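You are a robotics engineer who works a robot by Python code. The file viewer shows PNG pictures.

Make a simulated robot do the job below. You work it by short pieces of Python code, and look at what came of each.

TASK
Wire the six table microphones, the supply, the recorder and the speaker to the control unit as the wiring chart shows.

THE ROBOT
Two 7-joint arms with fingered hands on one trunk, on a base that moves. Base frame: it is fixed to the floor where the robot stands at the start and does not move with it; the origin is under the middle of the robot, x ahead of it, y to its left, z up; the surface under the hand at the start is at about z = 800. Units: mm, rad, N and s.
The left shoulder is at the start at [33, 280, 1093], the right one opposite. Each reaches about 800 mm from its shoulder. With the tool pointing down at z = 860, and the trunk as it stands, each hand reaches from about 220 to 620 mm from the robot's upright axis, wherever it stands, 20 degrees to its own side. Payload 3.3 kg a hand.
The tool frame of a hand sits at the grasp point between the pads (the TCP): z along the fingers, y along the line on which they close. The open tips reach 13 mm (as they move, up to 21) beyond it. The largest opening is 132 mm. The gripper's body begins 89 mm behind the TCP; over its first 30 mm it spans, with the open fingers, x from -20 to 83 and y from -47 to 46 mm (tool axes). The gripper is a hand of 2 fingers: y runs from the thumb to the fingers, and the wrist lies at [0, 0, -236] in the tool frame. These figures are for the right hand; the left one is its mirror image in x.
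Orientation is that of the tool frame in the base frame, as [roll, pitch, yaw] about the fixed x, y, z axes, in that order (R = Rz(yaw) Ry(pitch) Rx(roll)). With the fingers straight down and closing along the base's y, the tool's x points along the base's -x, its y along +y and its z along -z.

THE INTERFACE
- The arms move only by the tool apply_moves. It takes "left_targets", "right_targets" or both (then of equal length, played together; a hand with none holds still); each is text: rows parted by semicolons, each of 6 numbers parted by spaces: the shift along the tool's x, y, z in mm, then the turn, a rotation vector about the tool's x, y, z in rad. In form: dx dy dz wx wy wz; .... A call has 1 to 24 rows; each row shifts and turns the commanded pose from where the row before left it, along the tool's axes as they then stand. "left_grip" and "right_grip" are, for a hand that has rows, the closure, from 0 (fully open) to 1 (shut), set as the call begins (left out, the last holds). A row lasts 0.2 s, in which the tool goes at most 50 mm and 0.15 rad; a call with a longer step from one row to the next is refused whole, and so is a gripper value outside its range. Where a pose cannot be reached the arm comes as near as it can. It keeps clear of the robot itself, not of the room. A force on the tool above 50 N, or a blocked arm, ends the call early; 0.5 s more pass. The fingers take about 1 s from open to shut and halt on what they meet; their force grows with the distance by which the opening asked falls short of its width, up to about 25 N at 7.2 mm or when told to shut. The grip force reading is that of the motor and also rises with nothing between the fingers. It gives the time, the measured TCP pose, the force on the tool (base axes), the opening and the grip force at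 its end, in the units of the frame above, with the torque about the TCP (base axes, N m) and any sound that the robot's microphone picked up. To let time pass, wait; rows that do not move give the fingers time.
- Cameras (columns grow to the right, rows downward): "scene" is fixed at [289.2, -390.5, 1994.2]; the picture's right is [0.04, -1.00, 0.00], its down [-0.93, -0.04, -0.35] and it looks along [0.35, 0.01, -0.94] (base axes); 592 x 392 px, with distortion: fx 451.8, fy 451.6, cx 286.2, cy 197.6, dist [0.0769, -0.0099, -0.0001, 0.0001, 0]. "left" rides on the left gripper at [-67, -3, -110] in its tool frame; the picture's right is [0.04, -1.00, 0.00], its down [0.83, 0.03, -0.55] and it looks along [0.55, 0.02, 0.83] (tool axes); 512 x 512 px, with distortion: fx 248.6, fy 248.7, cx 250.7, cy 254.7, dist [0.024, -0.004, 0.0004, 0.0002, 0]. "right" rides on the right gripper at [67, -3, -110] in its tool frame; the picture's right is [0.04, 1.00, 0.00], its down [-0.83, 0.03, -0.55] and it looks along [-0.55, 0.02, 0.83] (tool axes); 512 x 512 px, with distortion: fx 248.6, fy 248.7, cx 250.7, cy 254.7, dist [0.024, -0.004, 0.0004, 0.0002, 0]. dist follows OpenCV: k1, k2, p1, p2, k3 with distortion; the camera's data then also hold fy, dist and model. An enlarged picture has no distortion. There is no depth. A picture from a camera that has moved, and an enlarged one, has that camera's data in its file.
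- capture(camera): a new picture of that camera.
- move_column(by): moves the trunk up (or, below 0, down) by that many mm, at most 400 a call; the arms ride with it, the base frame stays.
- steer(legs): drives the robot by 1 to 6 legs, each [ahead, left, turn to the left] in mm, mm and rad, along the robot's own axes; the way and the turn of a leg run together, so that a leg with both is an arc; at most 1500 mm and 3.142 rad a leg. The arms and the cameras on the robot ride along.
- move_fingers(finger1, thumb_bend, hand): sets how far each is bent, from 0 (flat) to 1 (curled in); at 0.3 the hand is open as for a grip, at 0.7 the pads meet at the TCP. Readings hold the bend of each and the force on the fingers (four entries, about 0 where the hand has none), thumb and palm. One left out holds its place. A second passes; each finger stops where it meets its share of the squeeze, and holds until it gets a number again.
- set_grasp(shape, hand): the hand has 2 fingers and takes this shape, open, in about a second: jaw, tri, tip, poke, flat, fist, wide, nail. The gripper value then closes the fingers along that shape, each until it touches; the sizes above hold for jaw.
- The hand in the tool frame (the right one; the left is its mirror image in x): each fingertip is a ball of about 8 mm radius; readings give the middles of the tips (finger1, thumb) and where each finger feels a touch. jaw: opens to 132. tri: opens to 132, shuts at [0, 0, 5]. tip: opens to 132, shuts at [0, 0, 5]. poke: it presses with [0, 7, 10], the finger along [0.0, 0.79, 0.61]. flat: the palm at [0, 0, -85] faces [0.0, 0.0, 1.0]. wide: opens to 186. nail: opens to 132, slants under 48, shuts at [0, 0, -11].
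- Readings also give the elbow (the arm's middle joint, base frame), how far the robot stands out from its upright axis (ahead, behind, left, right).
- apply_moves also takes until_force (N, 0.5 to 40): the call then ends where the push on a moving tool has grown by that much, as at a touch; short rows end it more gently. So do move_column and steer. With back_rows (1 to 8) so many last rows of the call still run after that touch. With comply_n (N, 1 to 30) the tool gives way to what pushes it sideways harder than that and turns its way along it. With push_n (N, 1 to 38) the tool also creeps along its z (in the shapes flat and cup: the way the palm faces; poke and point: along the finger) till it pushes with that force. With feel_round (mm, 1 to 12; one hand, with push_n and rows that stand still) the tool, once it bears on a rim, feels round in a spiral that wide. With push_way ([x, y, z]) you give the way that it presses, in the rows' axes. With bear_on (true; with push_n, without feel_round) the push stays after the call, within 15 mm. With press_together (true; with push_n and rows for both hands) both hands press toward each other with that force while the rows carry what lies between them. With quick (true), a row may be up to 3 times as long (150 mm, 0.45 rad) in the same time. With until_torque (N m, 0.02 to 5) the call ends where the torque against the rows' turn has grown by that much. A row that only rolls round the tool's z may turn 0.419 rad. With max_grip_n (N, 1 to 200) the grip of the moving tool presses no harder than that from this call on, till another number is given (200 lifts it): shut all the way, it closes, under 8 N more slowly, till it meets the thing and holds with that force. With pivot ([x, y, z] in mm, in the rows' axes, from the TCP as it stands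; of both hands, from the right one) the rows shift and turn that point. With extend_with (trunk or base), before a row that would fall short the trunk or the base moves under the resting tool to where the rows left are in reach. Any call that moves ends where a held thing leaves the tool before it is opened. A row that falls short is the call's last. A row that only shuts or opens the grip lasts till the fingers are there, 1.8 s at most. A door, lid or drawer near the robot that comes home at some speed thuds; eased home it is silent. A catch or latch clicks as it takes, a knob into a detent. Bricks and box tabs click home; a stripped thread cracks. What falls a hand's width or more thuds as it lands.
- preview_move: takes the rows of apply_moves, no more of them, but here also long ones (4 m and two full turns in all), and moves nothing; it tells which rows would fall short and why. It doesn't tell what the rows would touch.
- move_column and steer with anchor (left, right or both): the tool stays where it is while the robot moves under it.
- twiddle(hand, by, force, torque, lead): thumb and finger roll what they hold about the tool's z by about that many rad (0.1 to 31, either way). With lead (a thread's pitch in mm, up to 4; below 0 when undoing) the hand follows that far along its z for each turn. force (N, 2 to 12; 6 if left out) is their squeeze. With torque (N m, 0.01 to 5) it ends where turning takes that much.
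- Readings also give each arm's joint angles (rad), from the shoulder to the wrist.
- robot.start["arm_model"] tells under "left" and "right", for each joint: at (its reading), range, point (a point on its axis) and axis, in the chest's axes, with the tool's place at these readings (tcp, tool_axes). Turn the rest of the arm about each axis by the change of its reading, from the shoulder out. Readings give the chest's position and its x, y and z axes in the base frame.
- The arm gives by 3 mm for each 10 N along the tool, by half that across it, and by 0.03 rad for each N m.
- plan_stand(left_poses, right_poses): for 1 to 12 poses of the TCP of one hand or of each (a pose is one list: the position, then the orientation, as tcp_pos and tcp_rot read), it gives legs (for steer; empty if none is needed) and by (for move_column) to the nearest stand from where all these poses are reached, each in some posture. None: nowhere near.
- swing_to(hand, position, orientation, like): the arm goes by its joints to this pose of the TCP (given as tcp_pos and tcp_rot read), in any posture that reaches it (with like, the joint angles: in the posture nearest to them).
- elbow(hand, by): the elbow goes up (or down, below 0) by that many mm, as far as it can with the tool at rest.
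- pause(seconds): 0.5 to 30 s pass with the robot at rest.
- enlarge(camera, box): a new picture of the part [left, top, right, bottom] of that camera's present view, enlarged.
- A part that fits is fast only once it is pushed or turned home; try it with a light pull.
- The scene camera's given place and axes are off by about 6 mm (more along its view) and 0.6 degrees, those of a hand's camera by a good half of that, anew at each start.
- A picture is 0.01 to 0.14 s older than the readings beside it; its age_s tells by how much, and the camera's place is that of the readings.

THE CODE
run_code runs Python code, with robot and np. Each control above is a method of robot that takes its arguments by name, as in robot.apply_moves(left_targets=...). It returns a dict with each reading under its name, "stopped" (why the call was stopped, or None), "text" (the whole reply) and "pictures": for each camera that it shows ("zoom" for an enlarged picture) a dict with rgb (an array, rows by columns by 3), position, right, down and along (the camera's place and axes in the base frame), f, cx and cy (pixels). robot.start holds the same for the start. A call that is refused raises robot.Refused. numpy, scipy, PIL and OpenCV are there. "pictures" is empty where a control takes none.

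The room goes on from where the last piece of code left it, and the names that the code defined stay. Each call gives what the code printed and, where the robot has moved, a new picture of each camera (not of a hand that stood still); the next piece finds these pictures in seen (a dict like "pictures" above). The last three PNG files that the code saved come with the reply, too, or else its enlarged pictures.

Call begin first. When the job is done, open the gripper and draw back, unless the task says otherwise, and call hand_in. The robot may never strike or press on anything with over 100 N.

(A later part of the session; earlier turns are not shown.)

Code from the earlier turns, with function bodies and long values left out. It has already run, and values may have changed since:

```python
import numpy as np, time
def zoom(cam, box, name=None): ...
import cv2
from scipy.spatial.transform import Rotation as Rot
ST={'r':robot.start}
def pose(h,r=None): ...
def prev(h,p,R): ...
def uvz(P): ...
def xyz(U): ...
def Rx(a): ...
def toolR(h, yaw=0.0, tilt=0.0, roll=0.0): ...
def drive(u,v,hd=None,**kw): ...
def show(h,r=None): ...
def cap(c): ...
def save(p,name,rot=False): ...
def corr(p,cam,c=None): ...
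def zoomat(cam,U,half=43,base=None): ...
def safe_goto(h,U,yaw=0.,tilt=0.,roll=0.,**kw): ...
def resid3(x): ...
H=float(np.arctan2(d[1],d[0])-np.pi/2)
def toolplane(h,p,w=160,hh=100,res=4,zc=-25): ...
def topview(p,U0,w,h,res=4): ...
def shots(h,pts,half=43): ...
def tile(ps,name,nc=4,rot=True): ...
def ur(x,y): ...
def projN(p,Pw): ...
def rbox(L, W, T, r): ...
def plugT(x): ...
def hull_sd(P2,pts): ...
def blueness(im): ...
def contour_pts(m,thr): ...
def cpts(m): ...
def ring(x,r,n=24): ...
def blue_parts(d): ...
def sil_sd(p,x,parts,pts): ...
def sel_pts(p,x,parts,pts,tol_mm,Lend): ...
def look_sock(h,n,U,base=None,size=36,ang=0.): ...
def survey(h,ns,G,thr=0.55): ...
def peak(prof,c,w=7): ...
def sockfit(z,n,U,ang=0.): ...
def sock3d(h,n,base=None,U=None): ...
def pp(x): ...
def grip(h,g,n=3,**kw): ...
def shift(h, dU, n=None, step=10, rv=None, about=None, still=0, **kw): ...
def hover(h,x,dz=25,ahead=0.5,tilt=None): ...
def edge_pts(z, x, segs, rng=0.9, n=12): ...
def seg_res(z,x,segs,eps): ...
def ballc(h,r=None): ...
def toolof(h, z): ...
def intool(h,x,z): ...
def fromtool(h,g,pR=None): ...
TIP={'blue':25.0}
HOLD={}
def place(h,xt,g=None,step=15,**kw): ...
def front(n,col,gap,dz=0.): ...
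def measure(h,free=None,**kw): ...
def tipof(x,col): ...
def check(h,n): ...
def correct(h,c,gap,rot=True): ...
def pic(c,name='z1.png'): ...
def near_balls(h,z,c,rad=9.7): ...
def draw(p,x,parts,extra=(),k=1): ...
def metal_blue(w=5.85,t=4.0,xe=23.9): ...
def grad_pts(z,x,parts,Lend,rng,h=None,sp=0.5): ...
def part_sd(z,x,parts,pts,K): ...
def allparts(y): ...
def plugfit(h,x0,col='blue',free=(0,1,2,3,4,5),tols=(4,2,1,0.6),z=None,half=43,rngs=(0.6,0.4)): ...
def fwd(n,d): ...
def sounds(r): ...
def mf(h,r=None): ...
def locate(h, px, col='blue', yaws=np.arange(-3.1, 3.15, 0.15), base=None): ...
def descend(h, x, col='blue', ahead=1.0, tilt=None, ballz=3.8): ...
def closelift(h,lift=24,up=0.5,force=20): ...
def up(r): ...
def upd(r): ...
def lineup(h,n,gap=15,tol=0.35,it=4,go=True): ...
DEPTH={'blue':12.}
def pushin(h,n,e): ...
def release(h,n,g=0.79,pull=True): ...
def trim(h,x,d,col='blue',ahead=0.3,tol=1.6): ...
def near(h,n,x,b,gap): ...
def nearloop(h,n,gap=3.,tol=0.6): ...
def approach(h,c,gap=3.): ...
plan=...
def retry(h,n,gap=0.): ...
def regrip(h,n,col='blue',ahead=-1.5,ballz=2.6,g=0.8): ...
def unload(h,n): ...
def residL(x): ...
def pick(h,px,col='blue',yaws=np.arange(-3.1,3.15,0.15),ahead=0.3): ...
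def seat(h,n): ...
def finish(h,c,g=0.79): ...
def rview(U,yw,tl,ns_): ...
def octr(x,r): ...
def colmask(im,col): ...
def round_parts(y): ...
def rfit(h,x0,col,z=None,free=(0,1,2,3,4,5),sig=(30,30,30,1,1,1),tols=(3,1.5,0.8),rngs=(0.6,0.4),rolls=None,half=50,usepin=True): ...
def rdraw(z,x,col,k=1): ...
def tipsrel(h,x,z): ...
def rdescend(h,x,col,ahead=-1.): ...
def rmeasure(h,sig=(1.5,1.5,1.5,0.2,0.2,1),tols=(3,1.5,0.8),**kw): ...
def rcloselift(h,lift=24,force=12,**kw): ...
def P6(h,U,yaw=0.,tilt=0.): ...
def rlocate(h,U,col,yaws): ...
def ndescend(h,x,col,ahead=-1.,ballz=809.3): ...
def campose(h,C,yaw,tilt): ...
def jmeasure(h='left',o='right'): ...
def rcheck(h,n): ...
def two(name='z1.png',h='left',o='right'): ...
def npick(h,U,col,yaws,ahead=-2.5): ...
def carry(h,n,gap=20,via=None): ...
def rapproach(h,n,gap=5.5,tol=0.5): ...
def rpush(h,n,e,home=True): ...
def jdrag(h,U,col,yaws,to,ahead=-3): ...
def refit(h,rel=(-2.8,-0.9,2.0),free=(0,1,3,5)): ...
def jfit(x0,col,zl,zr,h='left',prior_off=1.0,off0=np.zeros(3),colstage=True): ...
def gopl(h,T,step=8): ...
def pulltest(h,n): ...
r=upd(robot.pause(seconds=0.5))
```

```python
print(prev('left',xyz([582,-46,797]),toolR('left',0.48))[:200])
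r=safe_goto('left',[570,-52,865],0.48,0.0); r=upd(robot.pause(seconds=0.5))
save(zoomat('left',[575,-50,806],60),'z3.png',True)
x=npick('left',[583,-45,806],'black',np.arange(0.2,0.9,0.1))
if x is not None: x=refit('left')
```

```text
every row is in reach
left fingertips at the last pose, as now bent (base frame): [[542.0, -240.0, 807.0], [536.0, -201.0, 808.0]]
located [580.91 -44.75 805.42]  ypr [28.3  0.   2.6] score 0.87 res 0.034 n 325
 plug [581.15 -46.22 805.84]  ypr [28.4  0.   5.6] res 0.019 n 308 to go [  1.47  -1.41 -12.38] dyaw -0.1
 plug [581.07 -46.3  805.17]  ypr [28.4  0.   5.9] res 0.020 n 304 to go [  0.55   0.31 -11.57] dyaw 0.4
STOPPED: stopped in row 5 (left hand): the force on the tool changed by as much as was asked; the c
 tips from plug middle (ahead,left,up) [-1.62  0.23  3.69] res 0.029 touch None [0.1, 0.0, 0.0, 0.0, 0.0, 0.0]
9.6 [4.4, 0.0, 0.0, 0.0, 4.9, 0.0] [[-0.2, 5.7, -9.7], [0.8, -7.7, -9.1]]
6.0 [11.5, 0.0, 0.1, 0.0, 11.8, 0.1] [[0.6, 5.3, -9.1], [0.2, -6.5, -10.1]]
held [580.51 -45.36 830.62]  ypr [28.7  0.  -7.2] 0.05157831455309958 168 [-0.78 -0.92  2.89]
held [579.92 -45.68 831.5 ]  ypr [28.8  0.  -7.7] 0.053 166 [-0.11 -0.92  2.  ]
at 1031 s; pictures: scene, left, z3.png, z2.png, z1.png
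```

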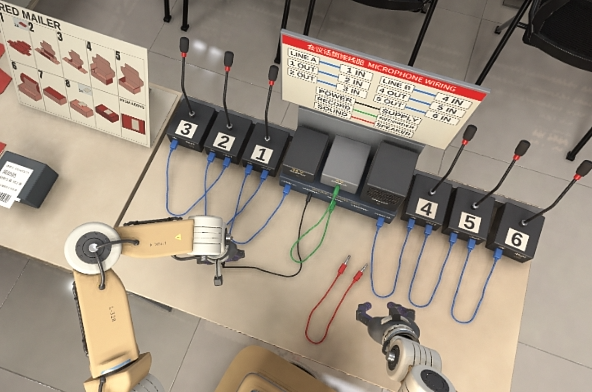

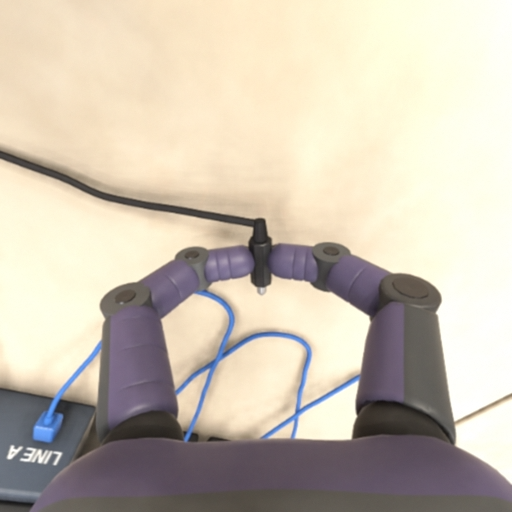

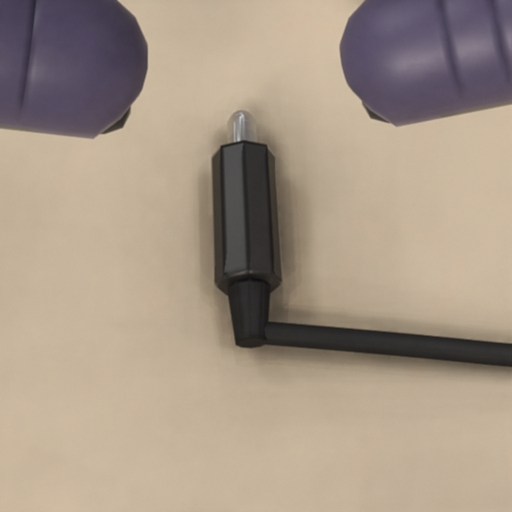

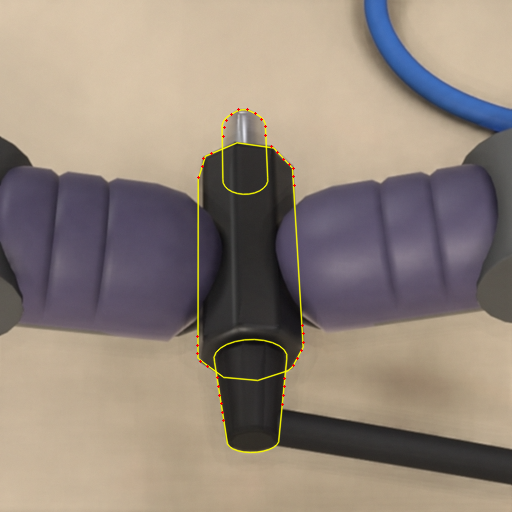

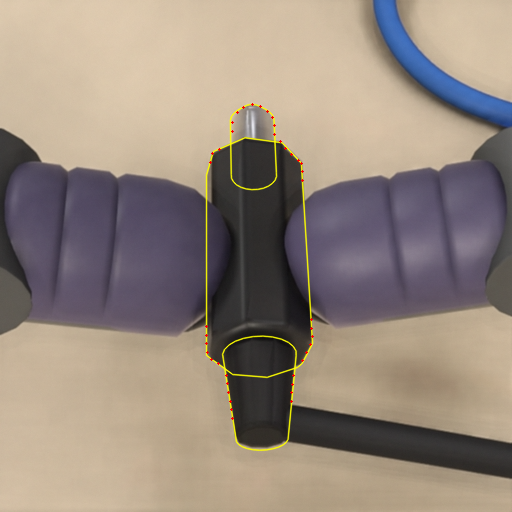

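```python
a=cap('scene'); l=cap('left'); rr=cap('right')
print(a['rgb'].shape)
from PIL import Image
Image.fromarray(cv2.resize(a['rgb'],None,fx=2,fy=2)).save('z1.png')
Image.fromarray(np.hstack([l['rgb'],rr['rgb']])).save('z2.png')
print(uvz(pose('left')[0]),uvz(pose('right')[0]),fromtool('left',HOLD['left']['g']))
print(ST['r']['text'])
```

```text
(392, 592, 3)
[580.61 -44.67 822.9 ] [ 574.65 -434.03 1022.  ] [579.87 -43.05 832.35   0.5   -0.    -0.13]
time_s: 1030.8
left_tcp_pos: [538.8, -220.9, 822.9]
left_tcp_rot: [-3.137, 0.001, 0.184]
left_contact_force: [-0.6, -0.3, 0.3]
left_mean force: [-0.22, 0.08, 0.0]
left_moment: [-0.01, -0.04, -0.05]
left_opening: 6.0
left_gripper_force: 14.8
left_shape: nail
left_bend: [0.74, 0.58]
left_finger forces: [11.5, 0.0, 0.1, 0.0, 11.8, 0.1]
left_fingertips: [[-0.3, 10.1, -11.1], [-0.1, -11.9, -11.8]]
left_touch: [[0.6, 5.3, -9.1], [0.2, -6.5, -10.1]]
left_joint angles: [2.169, 0.803, -2.232, 1.957, -1.201, 0.239, 1.731]
left_elbow: [468.8, -41.8, 1194.3]
right_tcp_pos: [413.5, -589.6, 1022.0]
right_tcp_rot: [3.139, 0.502, -3.08]
right_contact_force: [0.5, 0.2, 0.6]
right_mean force: [-0.14, -0.07, -0.41]
right_moment: [-0.02, 0.01, 0.02]
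right_opening: 32.1
right_gripper_force: 0.0
right_shape: jaw
right_bend: [0.6, 0.6]
right_finger forces: [0.0, 0.0, 0.0, 0.0, 0.0, 0.0]
right_fingertips: [[-0.1, 23.9, 4.5], [-0.3, -25.1, 4.6]]
right_joint angles: [2.403, 0.22, -1.758, 1.834, -1.119, 0.26, 1.206]
right_elbow: [123.1, -753.0, 1296.6]
left joints allow a turn about the tool's z of: [4.712, -1.222]
trunk travel left (down, up): [-379.0, 382.0]
robot x, y, heading: [51.5, -355.8, -0.471]
stands out: [458.0, 309.0, 550.0, 369.0]
chest position: [65.1, -364.4, 1098.6]
chest axes: [[0.8896, -0.4521, -0.0652], [0.453, 0.8915, -0.0011], [0.0586, -0.0285, 0.9979]]
at 1031 s; pictures: z1.png, z2.png
```

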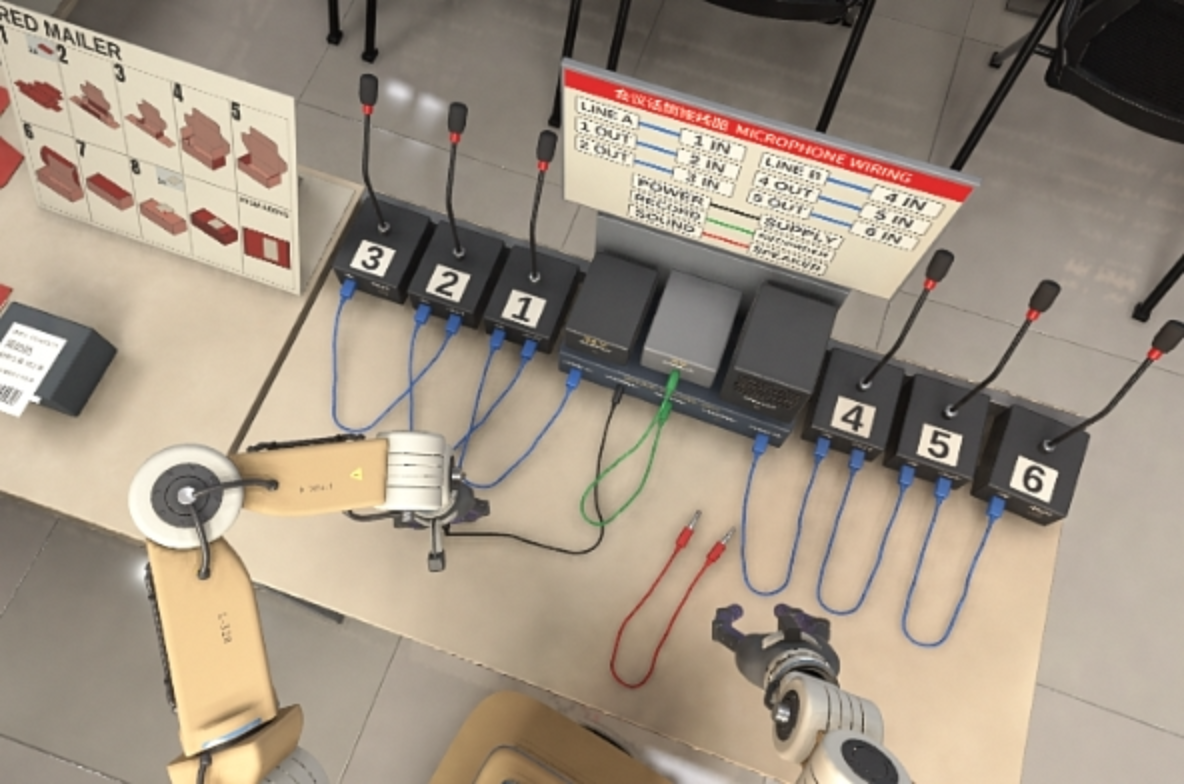

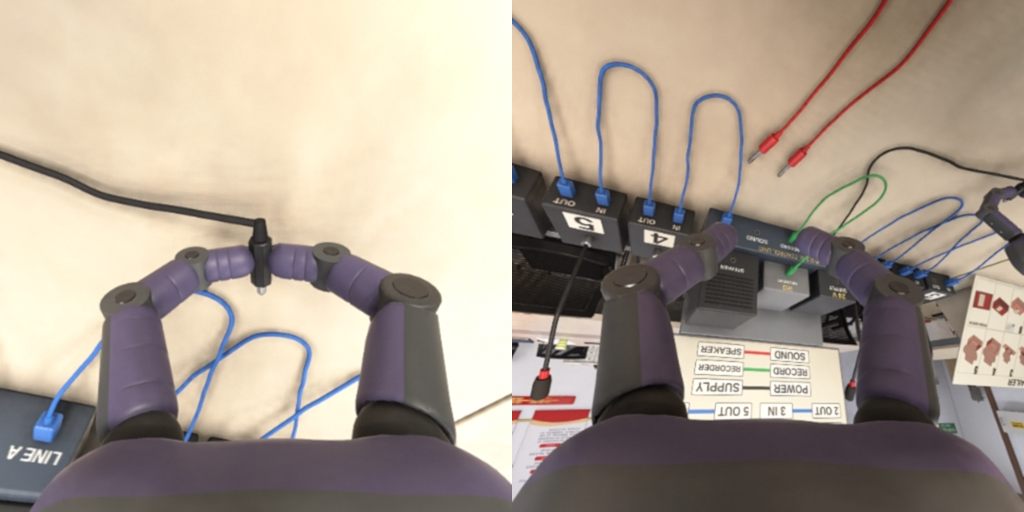

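```python
r=gopl('left',[625,-95,858,0.25],step=6)
if r is not None and not r.get('stopped'):
    r=gopl('left',[690,-150,868,0.0],step=6)
print(r and r.get('stopped'))
a=cap('scene'); Image.fromarray(zoom('scene',[200,150,400,330])['rgb']).save('z1.png')
```

```text
[624.99 -97.17 848.7 ] [-0.4  -0.15 -0.7 ] [11.5, 0.0, 0.0, 0.1, 11.7, 0.0]
[ 687.85 -151.59  859.  ] [-0.12 -0.06  0.02] [11.4, 0.0, 0.1, 0.0, 11.8, 0.1]
None
at 1038 s; pictures: scene, left, z1.png
```

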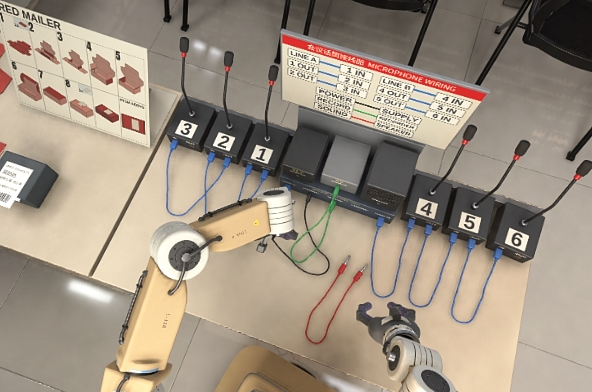

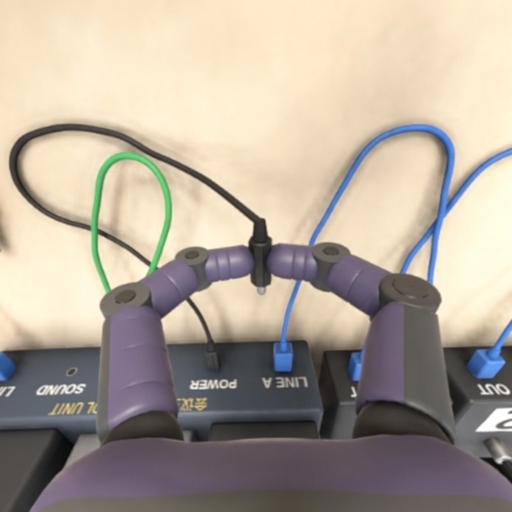

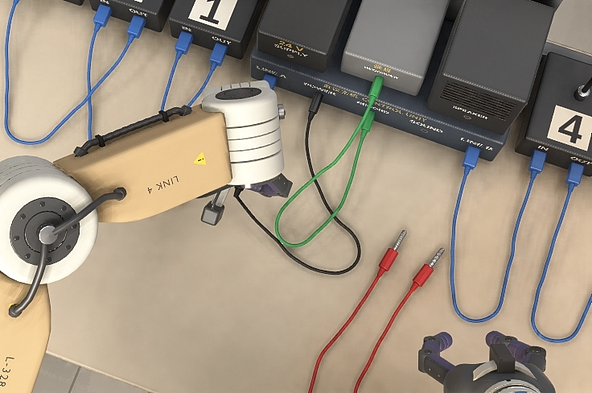

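```python
r=drive(228,-400,H-0.45,anchor='left')
print(r.get('stopped'),uvz(pose('left')[0]),uvz(pose('right')[0]),r['left_finger forces'],r['left_joint angles'],fromtool('left',HOLD['left']['g']))
```

```text
robot at [ 225.22 -402.05] -0.758
None [ 690.64 -154.37  859.  ] [ 595.56 -631.25 1022.  ] [11.3, 0.0, 0.0, 0.0, 11.6, 0.1] [2.456, 1.176, -2.299, 2.133, -1.466, 0.269, 1.299] [ 690.82 -152.59  868.45   -0.01   -0.     -0.13]
at 1043 s; pictures: scene, right, left
```

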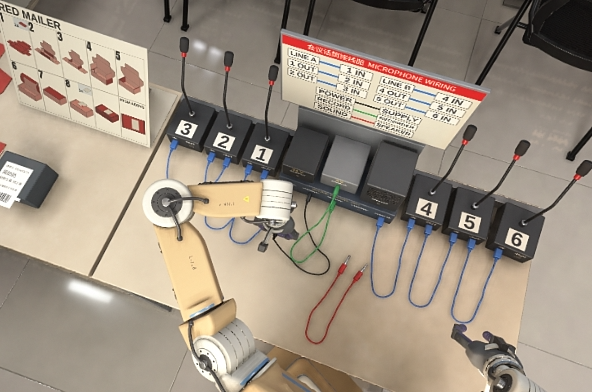

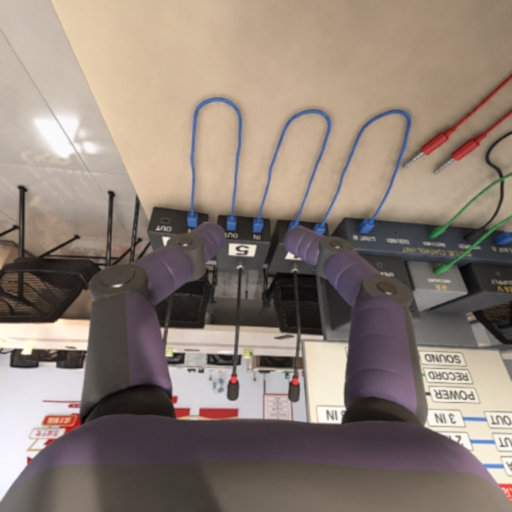

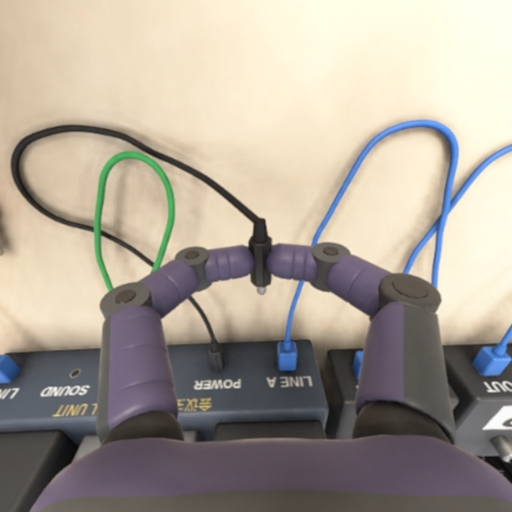

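```python
r=safe_goto('right',campose('right',[640,-520,1040],0.75,0.95),0.75,0.95)
r=gopl('left',[770,-152.5,893.3,0.0],step=6)
x,zl,b=jmeasure()
print(x)
```

```text
[ 770.14 -154.55  884.5 ] [ 0.04 -0.21 -0.17] [12.1, 0.0, 0.0, 0.0, 12.5, 0.1]
joint [ 772.06 -154.98  891.47]  ypr [ -0.4   3.9 -10.6] off [-2.3  -1.1   3.26] inliers 168 of 341
tips rel [-1.82 -1.07  4.94]
[ 772.06 -154.98  891.47   -0.01    0.07   -0.18]
at 1049 s; pictures: scene, right, left, z1.png
```

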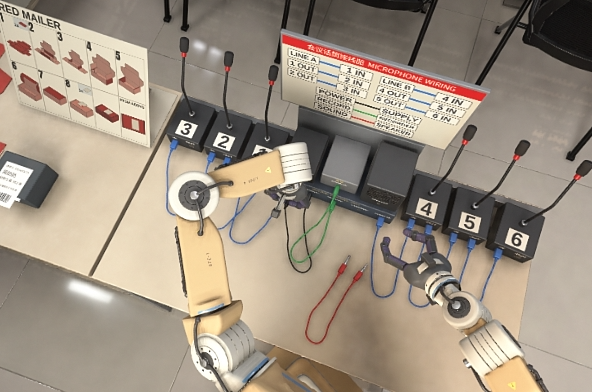

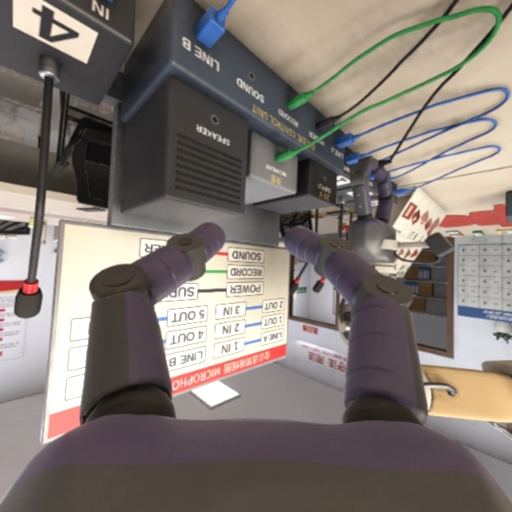

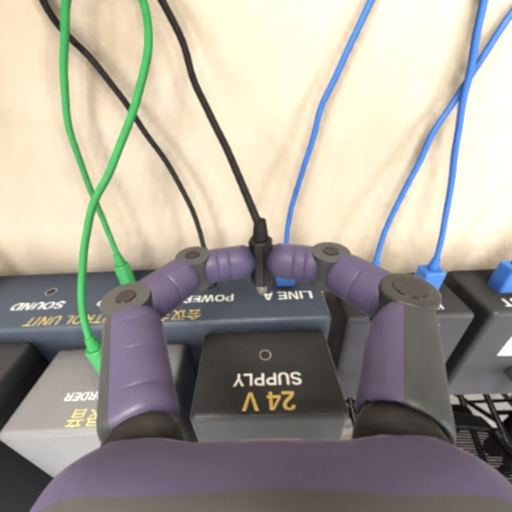

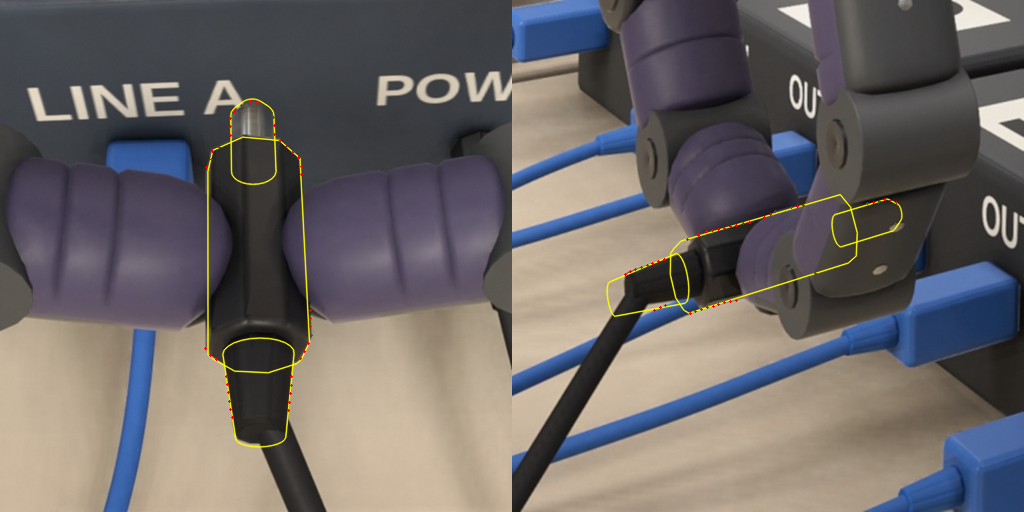

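```python
print(TIP,DEPTH)
HOLD['left']['g']=(np.array([0.11,-1.82,-9.45]),Rot.from_matrix(np.array([[1.,-0.01,0],[-0.01,-0.99,-0.14],[0,0.14,-0.99]])).as_matrix())
x=refit('left',rel=(-0.5,-0.9,2.5),free=(0,1,3,5))
```

```text
{'blue': 25.0, 'green': np.float64(26.568437749778074), 'black': np.float64(22.2), 'red': np.float64(42.7)} {'blue': 12.0, 'green': np.float64(13.71670294782462), 'black': np.float64(9.2), 'red': np.float64(29.7)}
held [ 770.46 -155.    893.91]  ypr [-0.2  0.  -5.9] 0.052 163 [-0.22 -1.03  2.5 ]
at 1049 s; pictures: z1.png
```

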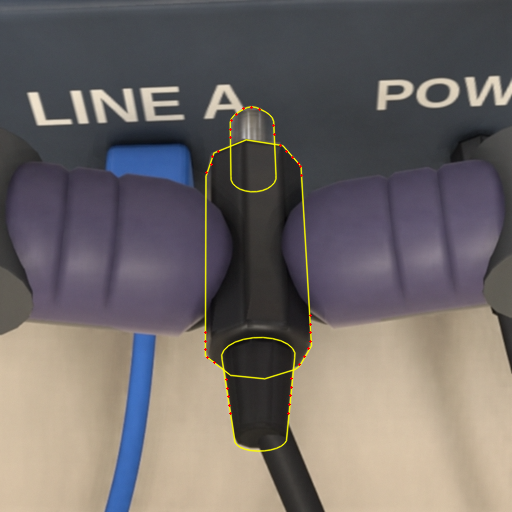

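```python
h='left';o='right';col='black'
b=cap(h); x=fromtool(h,HOLD[h]['g'],toolof(h,corr(b,h)))
c_=x[:3]+[(TIP[col]-23)/2,0,0]
zl=corr(zoomat(h,c_,58,base=b),h); zr=corr(zoomat(o,c_,30),o)
ims=[]
for off0 in ([2,0,0],[3,0,2],[3,-2,1]):
    x1,off=jfit(x,col,zl,zr,h,off0=np.array(off0,float),colstage=False)
    print(tipsrel(h,x1,zl)[1])
    ims.append(rdraw(zr,np.r_[x1[:3]+off,x1[3:]],col))
save(np.hstack(ims),'z1.png')
save(np.hstack([rdraw(zr,x,col),np.ascontiguousarray(np.clip((zr['rgb']/255.)**0.5*255,0,255).astype(np.uint8))]),'z2.png')
```

```text
joint [ 770.77 -155.    893.62]  ypr [-0.2 -0.7 -7.1] off [ 2.43  0.41 -0.35] inliers 237 of 282
[-0.54 -1.03  2.79]
joint [ 771.27 -154.99  892.64]  ypr [-0.3  1.1 -0.3] off [2.84 1.24 2.92] inliers 175 of 263
[-1.03 -1.04  3.77]
joint [ 771.24 -155.    892.85]  ypr [-0.3  0.8 14.2] off [ 1.33 -2.38  2.05] inliers 213 of 296
[-1.   -1.04  3.56]
at 1049 s; pictures: z1.png, z2.png
```

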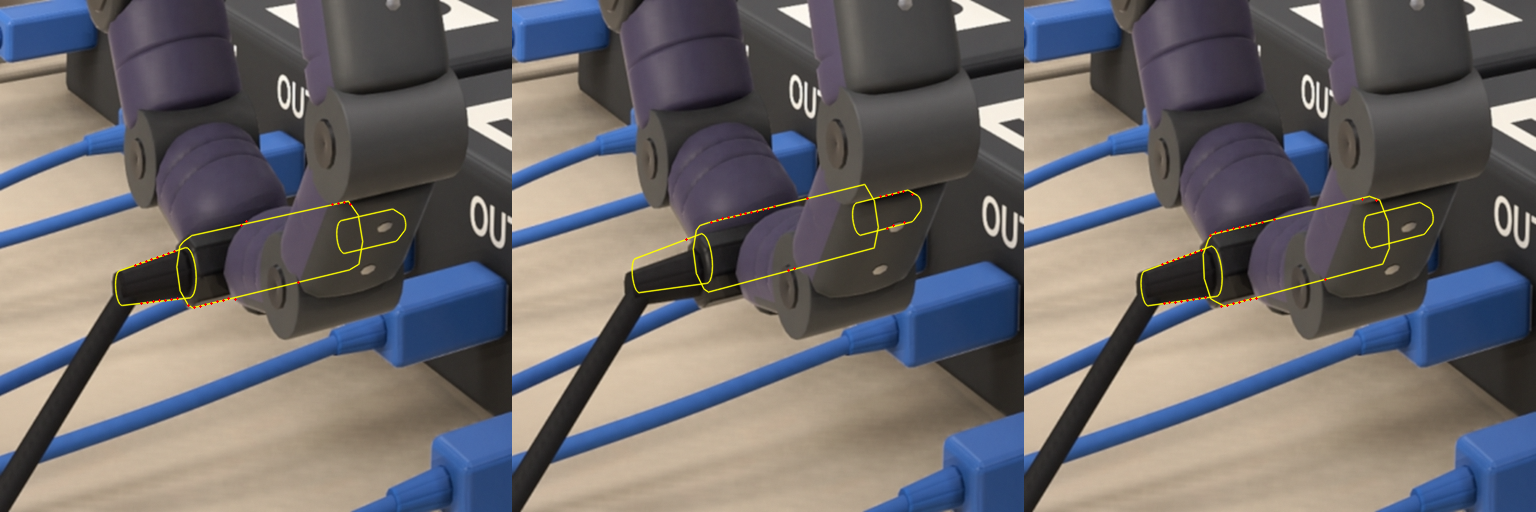

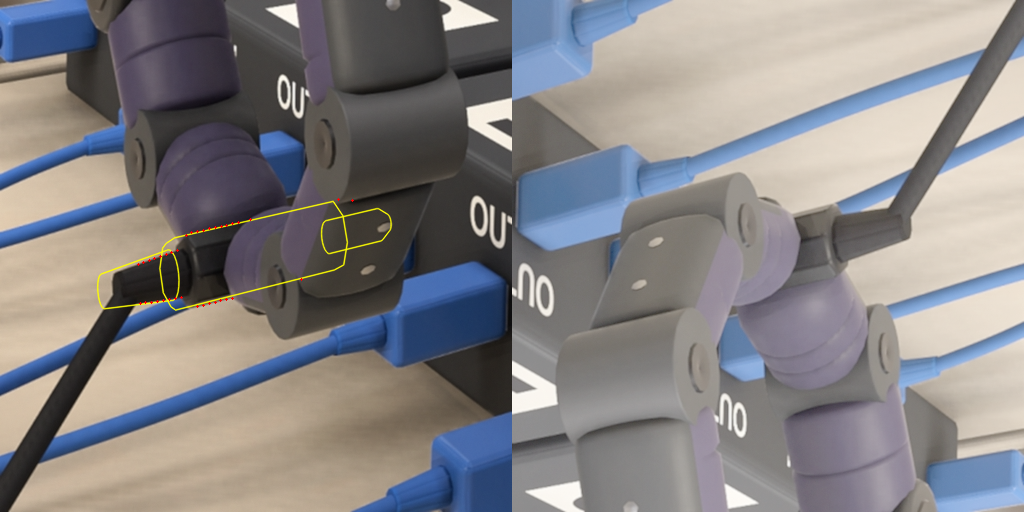

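```python
x1,off=jfit(x,col,zl,zr,h,off0=np.array([2.,0,0]),colstage=False); HOLD[h]['g']=intool(h,x1,zl)
f=front('supply','black',19); r=gopl('left',f[:4],step=4)
e=rapproach('left','supply',gap=6.5); print(e)
two('z2.png')
```

```text
joint [ 770.77 -155.    893.62]  ypr [-0.2 -0.7 -7.1] off [ 2.43  0.41 -0.35] inliers 237 of 282
[ 809.55 -154.23  884.6 ] [ 0.64  0.31 -0.5 ] [12.2, 0.0, 0.1, 0.0, 12.4, 0.1]
plug [ 808.69 -152.47  892.71]  ypr [-0.2 -0.9 -7.1] res 0.063 | socket [ 848.17 -151.88  893.31] 0.85 socket-tip [17.28  0.68  0.95]
plug [ 820.28 -153.09  894.79]  ypr [-0.2 -0.7 -7.2] res 0.041 | socket [ 849.09 -154.14  893.92] 0.85 socket-tip [ 6.61 -0.96 -0.59]
plug [ 819.19 -152.66  893.  ]  ypr [-0.1 -0.9 -7.1] res 0.042 | socket [ 847.77 -152.45  893.17] 0.85 socket-tip [6.38 0.26 0.52]
plug [ 818.28 -152.89  893.27]  ypr [-0.3 -0.8 -7. ] res 0.043 | socket [ 847.58 -152.58  893.2 ] 0.85 socket-tip [7.11 0.41 0.26]
[7.11 0.41 0.26]
at 1055 s; pictures: scene, left, z1.png, z2.png
```

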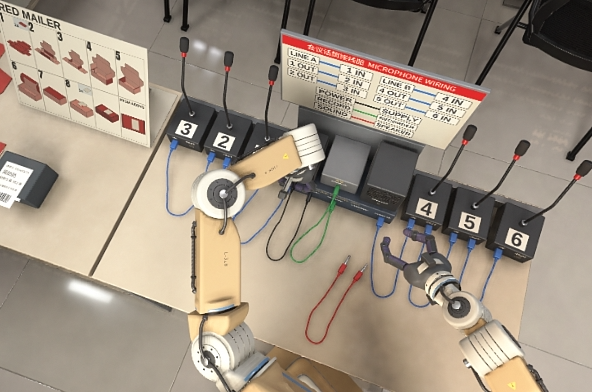

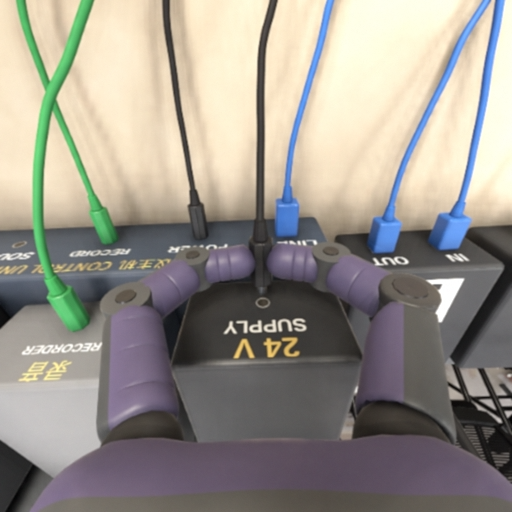

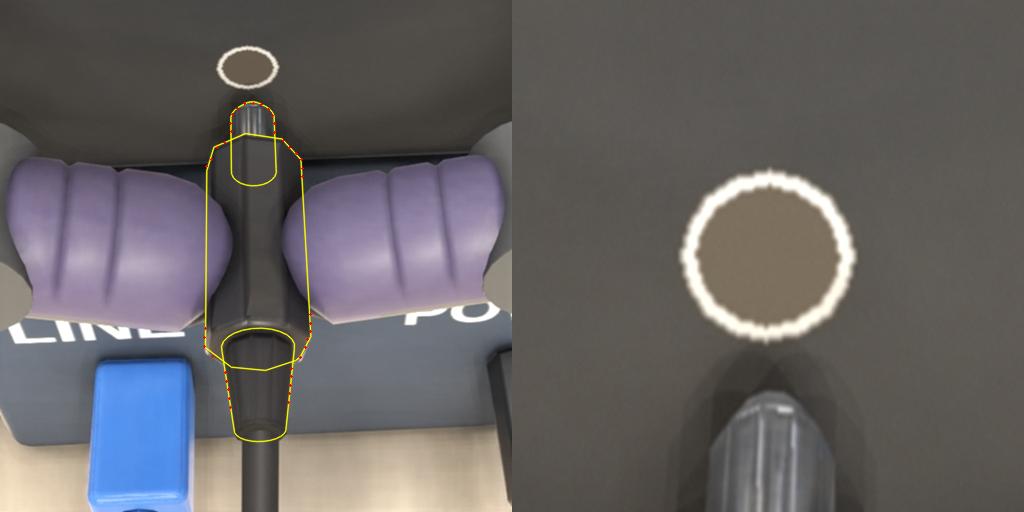

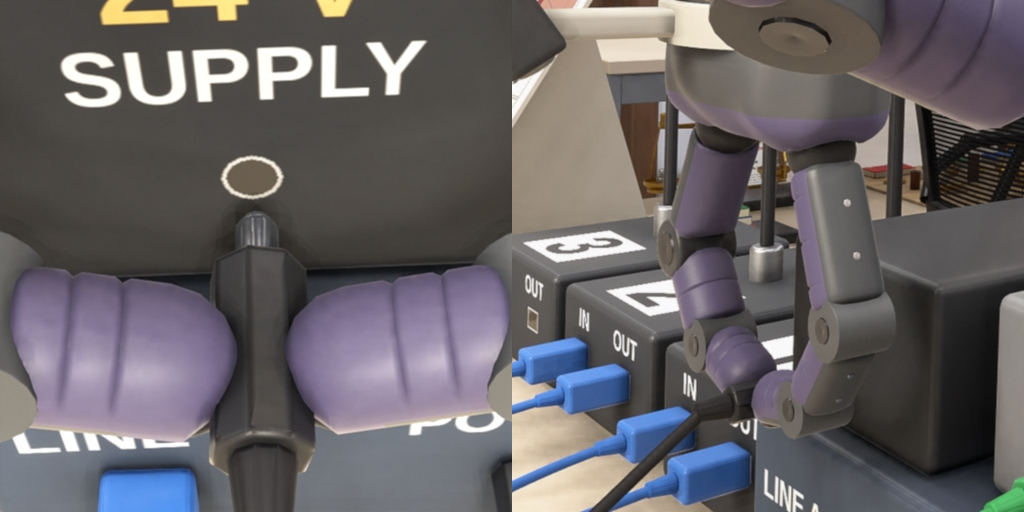

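```python
u00=uvz(pose('left')[0])[0]
ok=rpush('left','supply',e); print(ok)
```

```text
STOPPED: stopped in row 13 (left hand): the force on the tool changed by as much as was asked; the 
depth 3.1 [-1.32  0.52  0.1 ] [11.9, 0.1, 0.0, 0.0, 12.9, 0.1]
HEARD: snap
depth 11.1 [-9.66 -0.31  2.48] [13.1, 0.1, 0.0, 0.1, 13.4, 0.0]
True
at 1062 s; pictures: scene, left, z2.png
```

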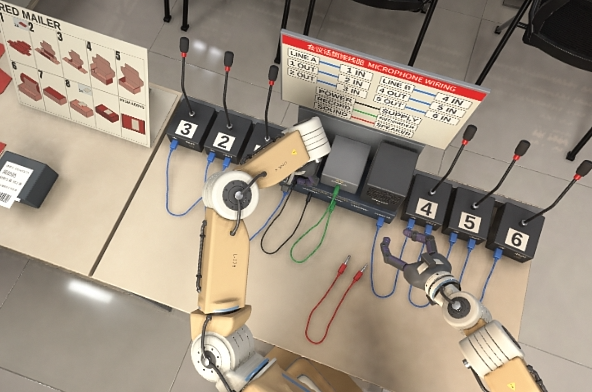

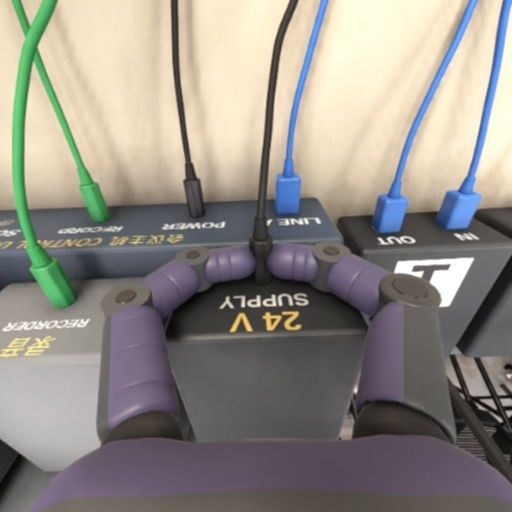

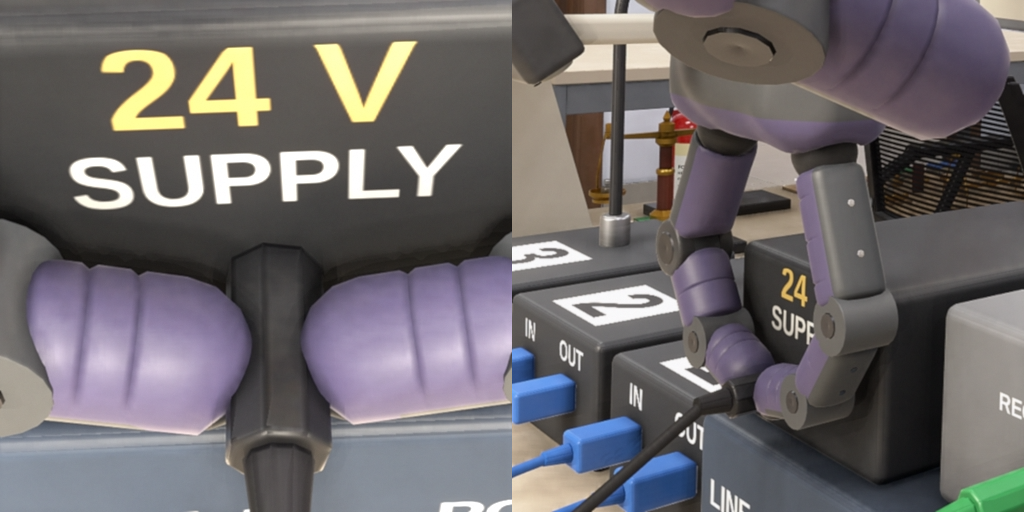

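```python
pulltest('left','supply'); unload('left','supply')
r=grip('left',0.875); print(r['left_opening'],r['left_finger forces'])
r=shift('left',[-8,0,4],step=3,still=2,until_force=4)
r=shift('left',[-15,0,30],step=6,still=2,until_force=5); print(r.get('stopped'))
z=zoomat('left',[842,-152.5,893],45); z2=zoomat('right',[842,-152.5,893],35)
save(np.hstack([np.ascontiguousarray(z['rgb'][::-1,::-1]),np.ascontiguousarray(z2['rgb'][::-1,::-1])]),'z1.png')
```

```text
pull [2.02 1.95 0.07] moved -1.7
repush [-3.49  0.33  1.78]
unloaded [-3.49  0.33  1.78]
15.7 [0.0, 0.0, 0.0, 0.1, 0.0, 0.0]
None
at 1074 s; pictures: scene, left, z1.png
```

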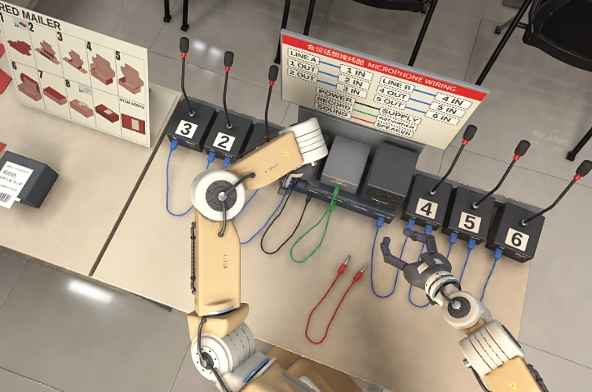

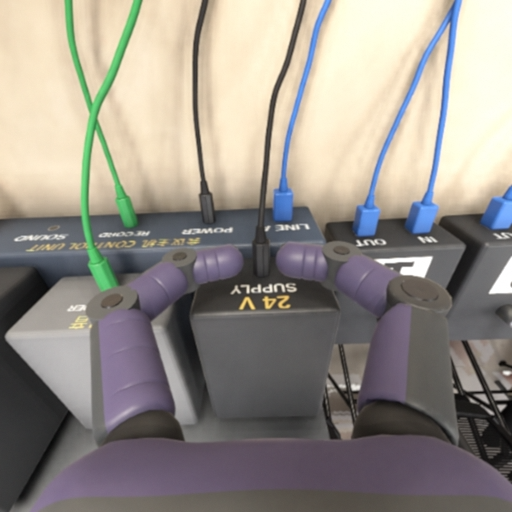

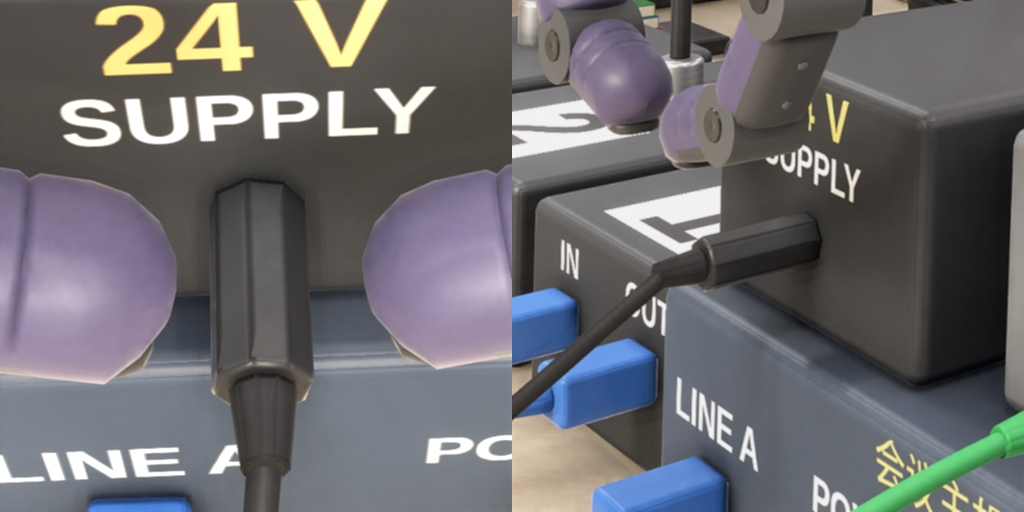

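```python
r=shift('left',[-60,0,45],step=10,until_force=6); print(r.get('stopped'))
for U,yaw,tilt in [([675,-346,799],-0.2,0.2),([675,-346,850],-0.2,0.2),([671,-392,799],-0.325,0.2),([760,-338,820],0,0.2),([828,-338,820],0,0.2),([780,-378,884],0,0.2),([848,-378,884],0,0.2),([671,-392,805],-0.325,0.0),([675,-346,805],-0.2,0.0)]:
    print(U,yaw,tilt,prev('left',xyz(U),toolR('left',yaw,tilt))[:260])
```

```text
None
[675, -346, 799] -0.2 0.2 every row is in reach
left fingertips at the last pose, as now bent (base frame): [[527.0, -548.0, 810.0], [543.0, -520.0, 810.0]]
[675, -346, 850] -0.2 0.2 every row is in reach
left fingertips at the last pose, as now bent (base frame): [[527.0, -548.0, 861.0], [543.0, -520.0, 861.0]]
[671, -392, 799] -0.325 0.2 every row is in reach
left fingertips at the last pose, as now bent (base frame): [[507.0, -589.0, 810.0], [527.0, -563.0, 810.0]]
[760, -338, 820] 0 0.2 every row is in reach
left fingertips at the last pose, as now bent (base frame): [[613.0, -569.0, 831.0], [623.0, -537.0, 831.0]]
[828, -338, 820] 0 0.2 every row is in reach
left fingertips at the last pose, as now bent (base frame): [[677.0, -590.0, 831.0], [688.0, -558.0, 831.0]]
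[780, -378, 884] 0 0.2 every row is in reach
left fingertips at the last pose, as now bent (base frame): [[619.0, -613.0, 895.0], [630.0, -581.0, 895.0]]
[848, -378, 884] 0 0.2 every row is in reach
left fingertips at the last pose, as now bent (base frame): [[684.0, -634.0, 895.0], [694.0, -602.0, 895.0]]
[671, -392, 805] -0.325 0.0 left hand would fall short: row 3 (row 3: the arm would meet the other arm; short by 40.0 mm and 0.052 rad; the last pose is in reach with the trunk moved by -100.0 mm; with extend_with the robot looks for a place from which the rows are in reach)
left fingert
[675, -346, 805] -0.2 0.0 every row is in reach
left fingertips at the last pose, as now bent (base frame): [[529.0, -549.0, 817.0], [545.0, -521.0, 817.0]]
at 1077 s; pictures: scene, left
```

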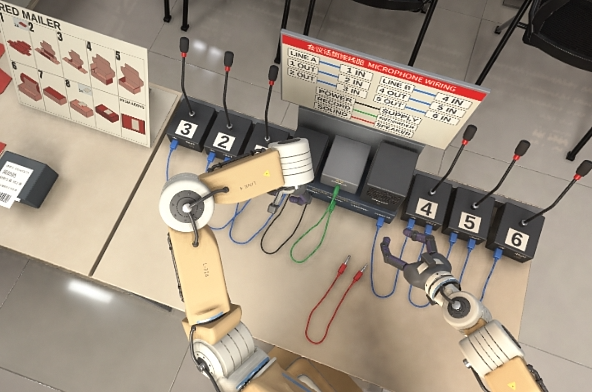

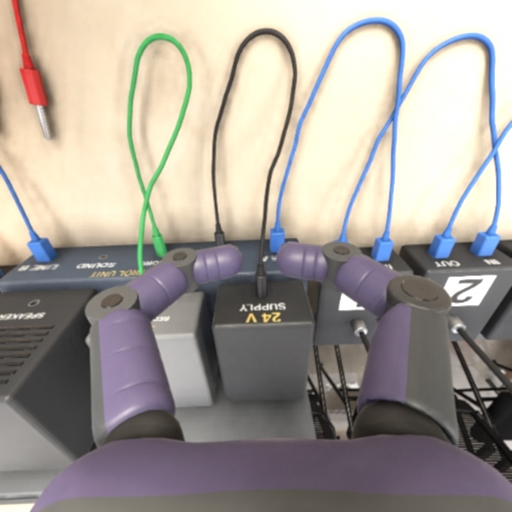

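```python
r=safe_goto('right',campose('right',[610,-690,1030],0.85,0.85),0.85,0.85)
r=shift('left',[-60,-40,10],step=12)
r=safe_goto('left',[680,-350,930],-0.2,0.2)
im=plan('left',[700,-360,807],w=320,hh=320,res=3); save(im,'z1.png')
```

```text
at 1083 s; pictures: scene, right, left, z1.png
```

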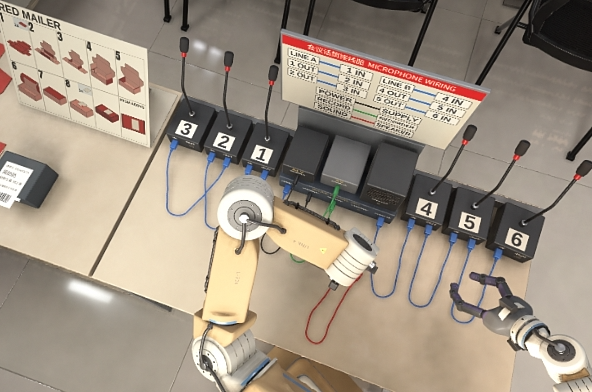

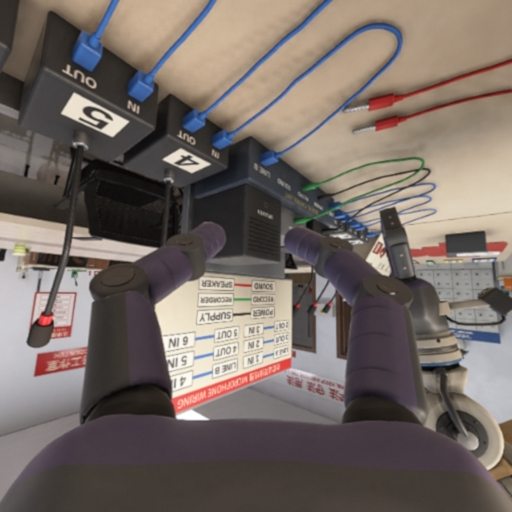

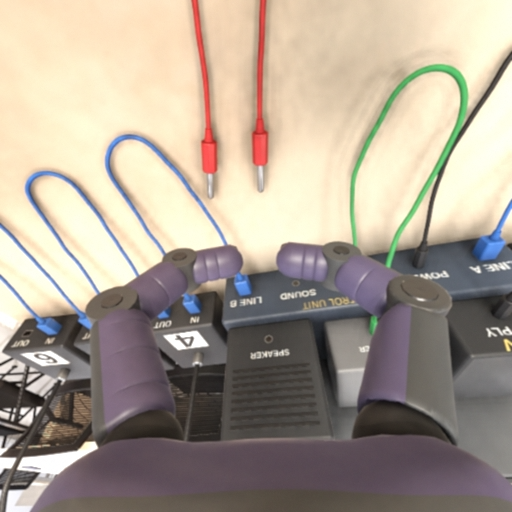

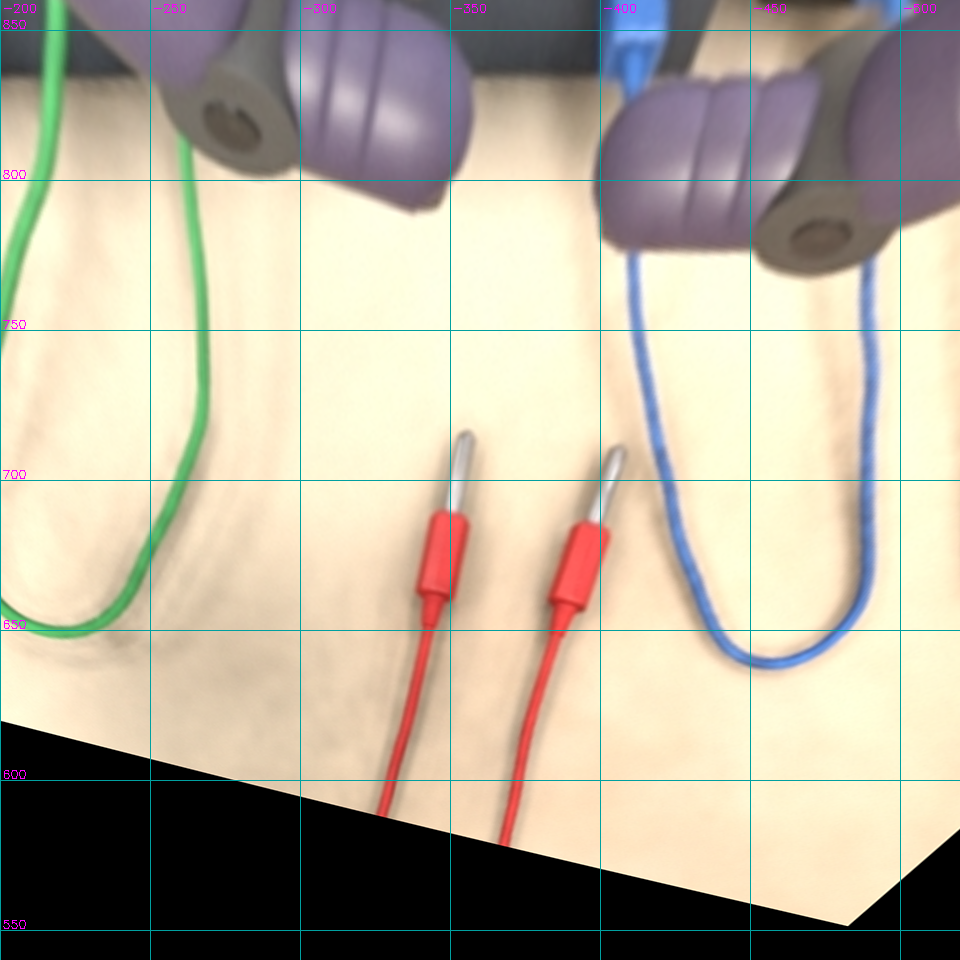

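```python
r=upd(robot.set_grasp(shape='jaw',hand='left')); r=grip('left',0.785,n=6); print(r['left_opening'])
x=jdrag('left',[675,-346.6,807],'red',[-0.3,-0.2,-0.1],to=[745,-340,0.0],ahead=-2)
im=plan('left',[700,-360,807],w=320,hh=320,res=3); save(im,'z2.png')
```

```text
28.2
located [ 674.29 -347.3   806.47]  ypr [-11.5   0.   -7.8] score 0.80 res 0.056 n 457
 plug [ 674.8  -346.16  807.26]  ypr [-11.5   0.    2.6] res 0.032 n 453 to go [-5.76  2.54 -5.54] dyaw -0.4
 plug [ 673.29 -346.26  805.91]  ypr [-11.6   0.    1.5] res 0.033 n 444 to go [ -0.04  -0.41 -11.85] dyaw 0.2
STOPPED: stopped in row 7 (left hand): the force on the tool changed by as much as was asked; the c
 tips from plug middle (ahead,left,up) [-1.95 -0.86  2.44] res 0.045 touch [[2.8, 21.1, 14.5], None]
11.0 [2.9, 0.0, 0.0, 0.1, 2.9, 0.0] [ 0.09 -0.19  0.72]
11.3 [3.3, 0.0, 0.0, 0.0, 3.9, 0.1] [-0.44 -0.62  0.86]
at 1104 s; pictures: scene, left, z1.png, z2.png
```

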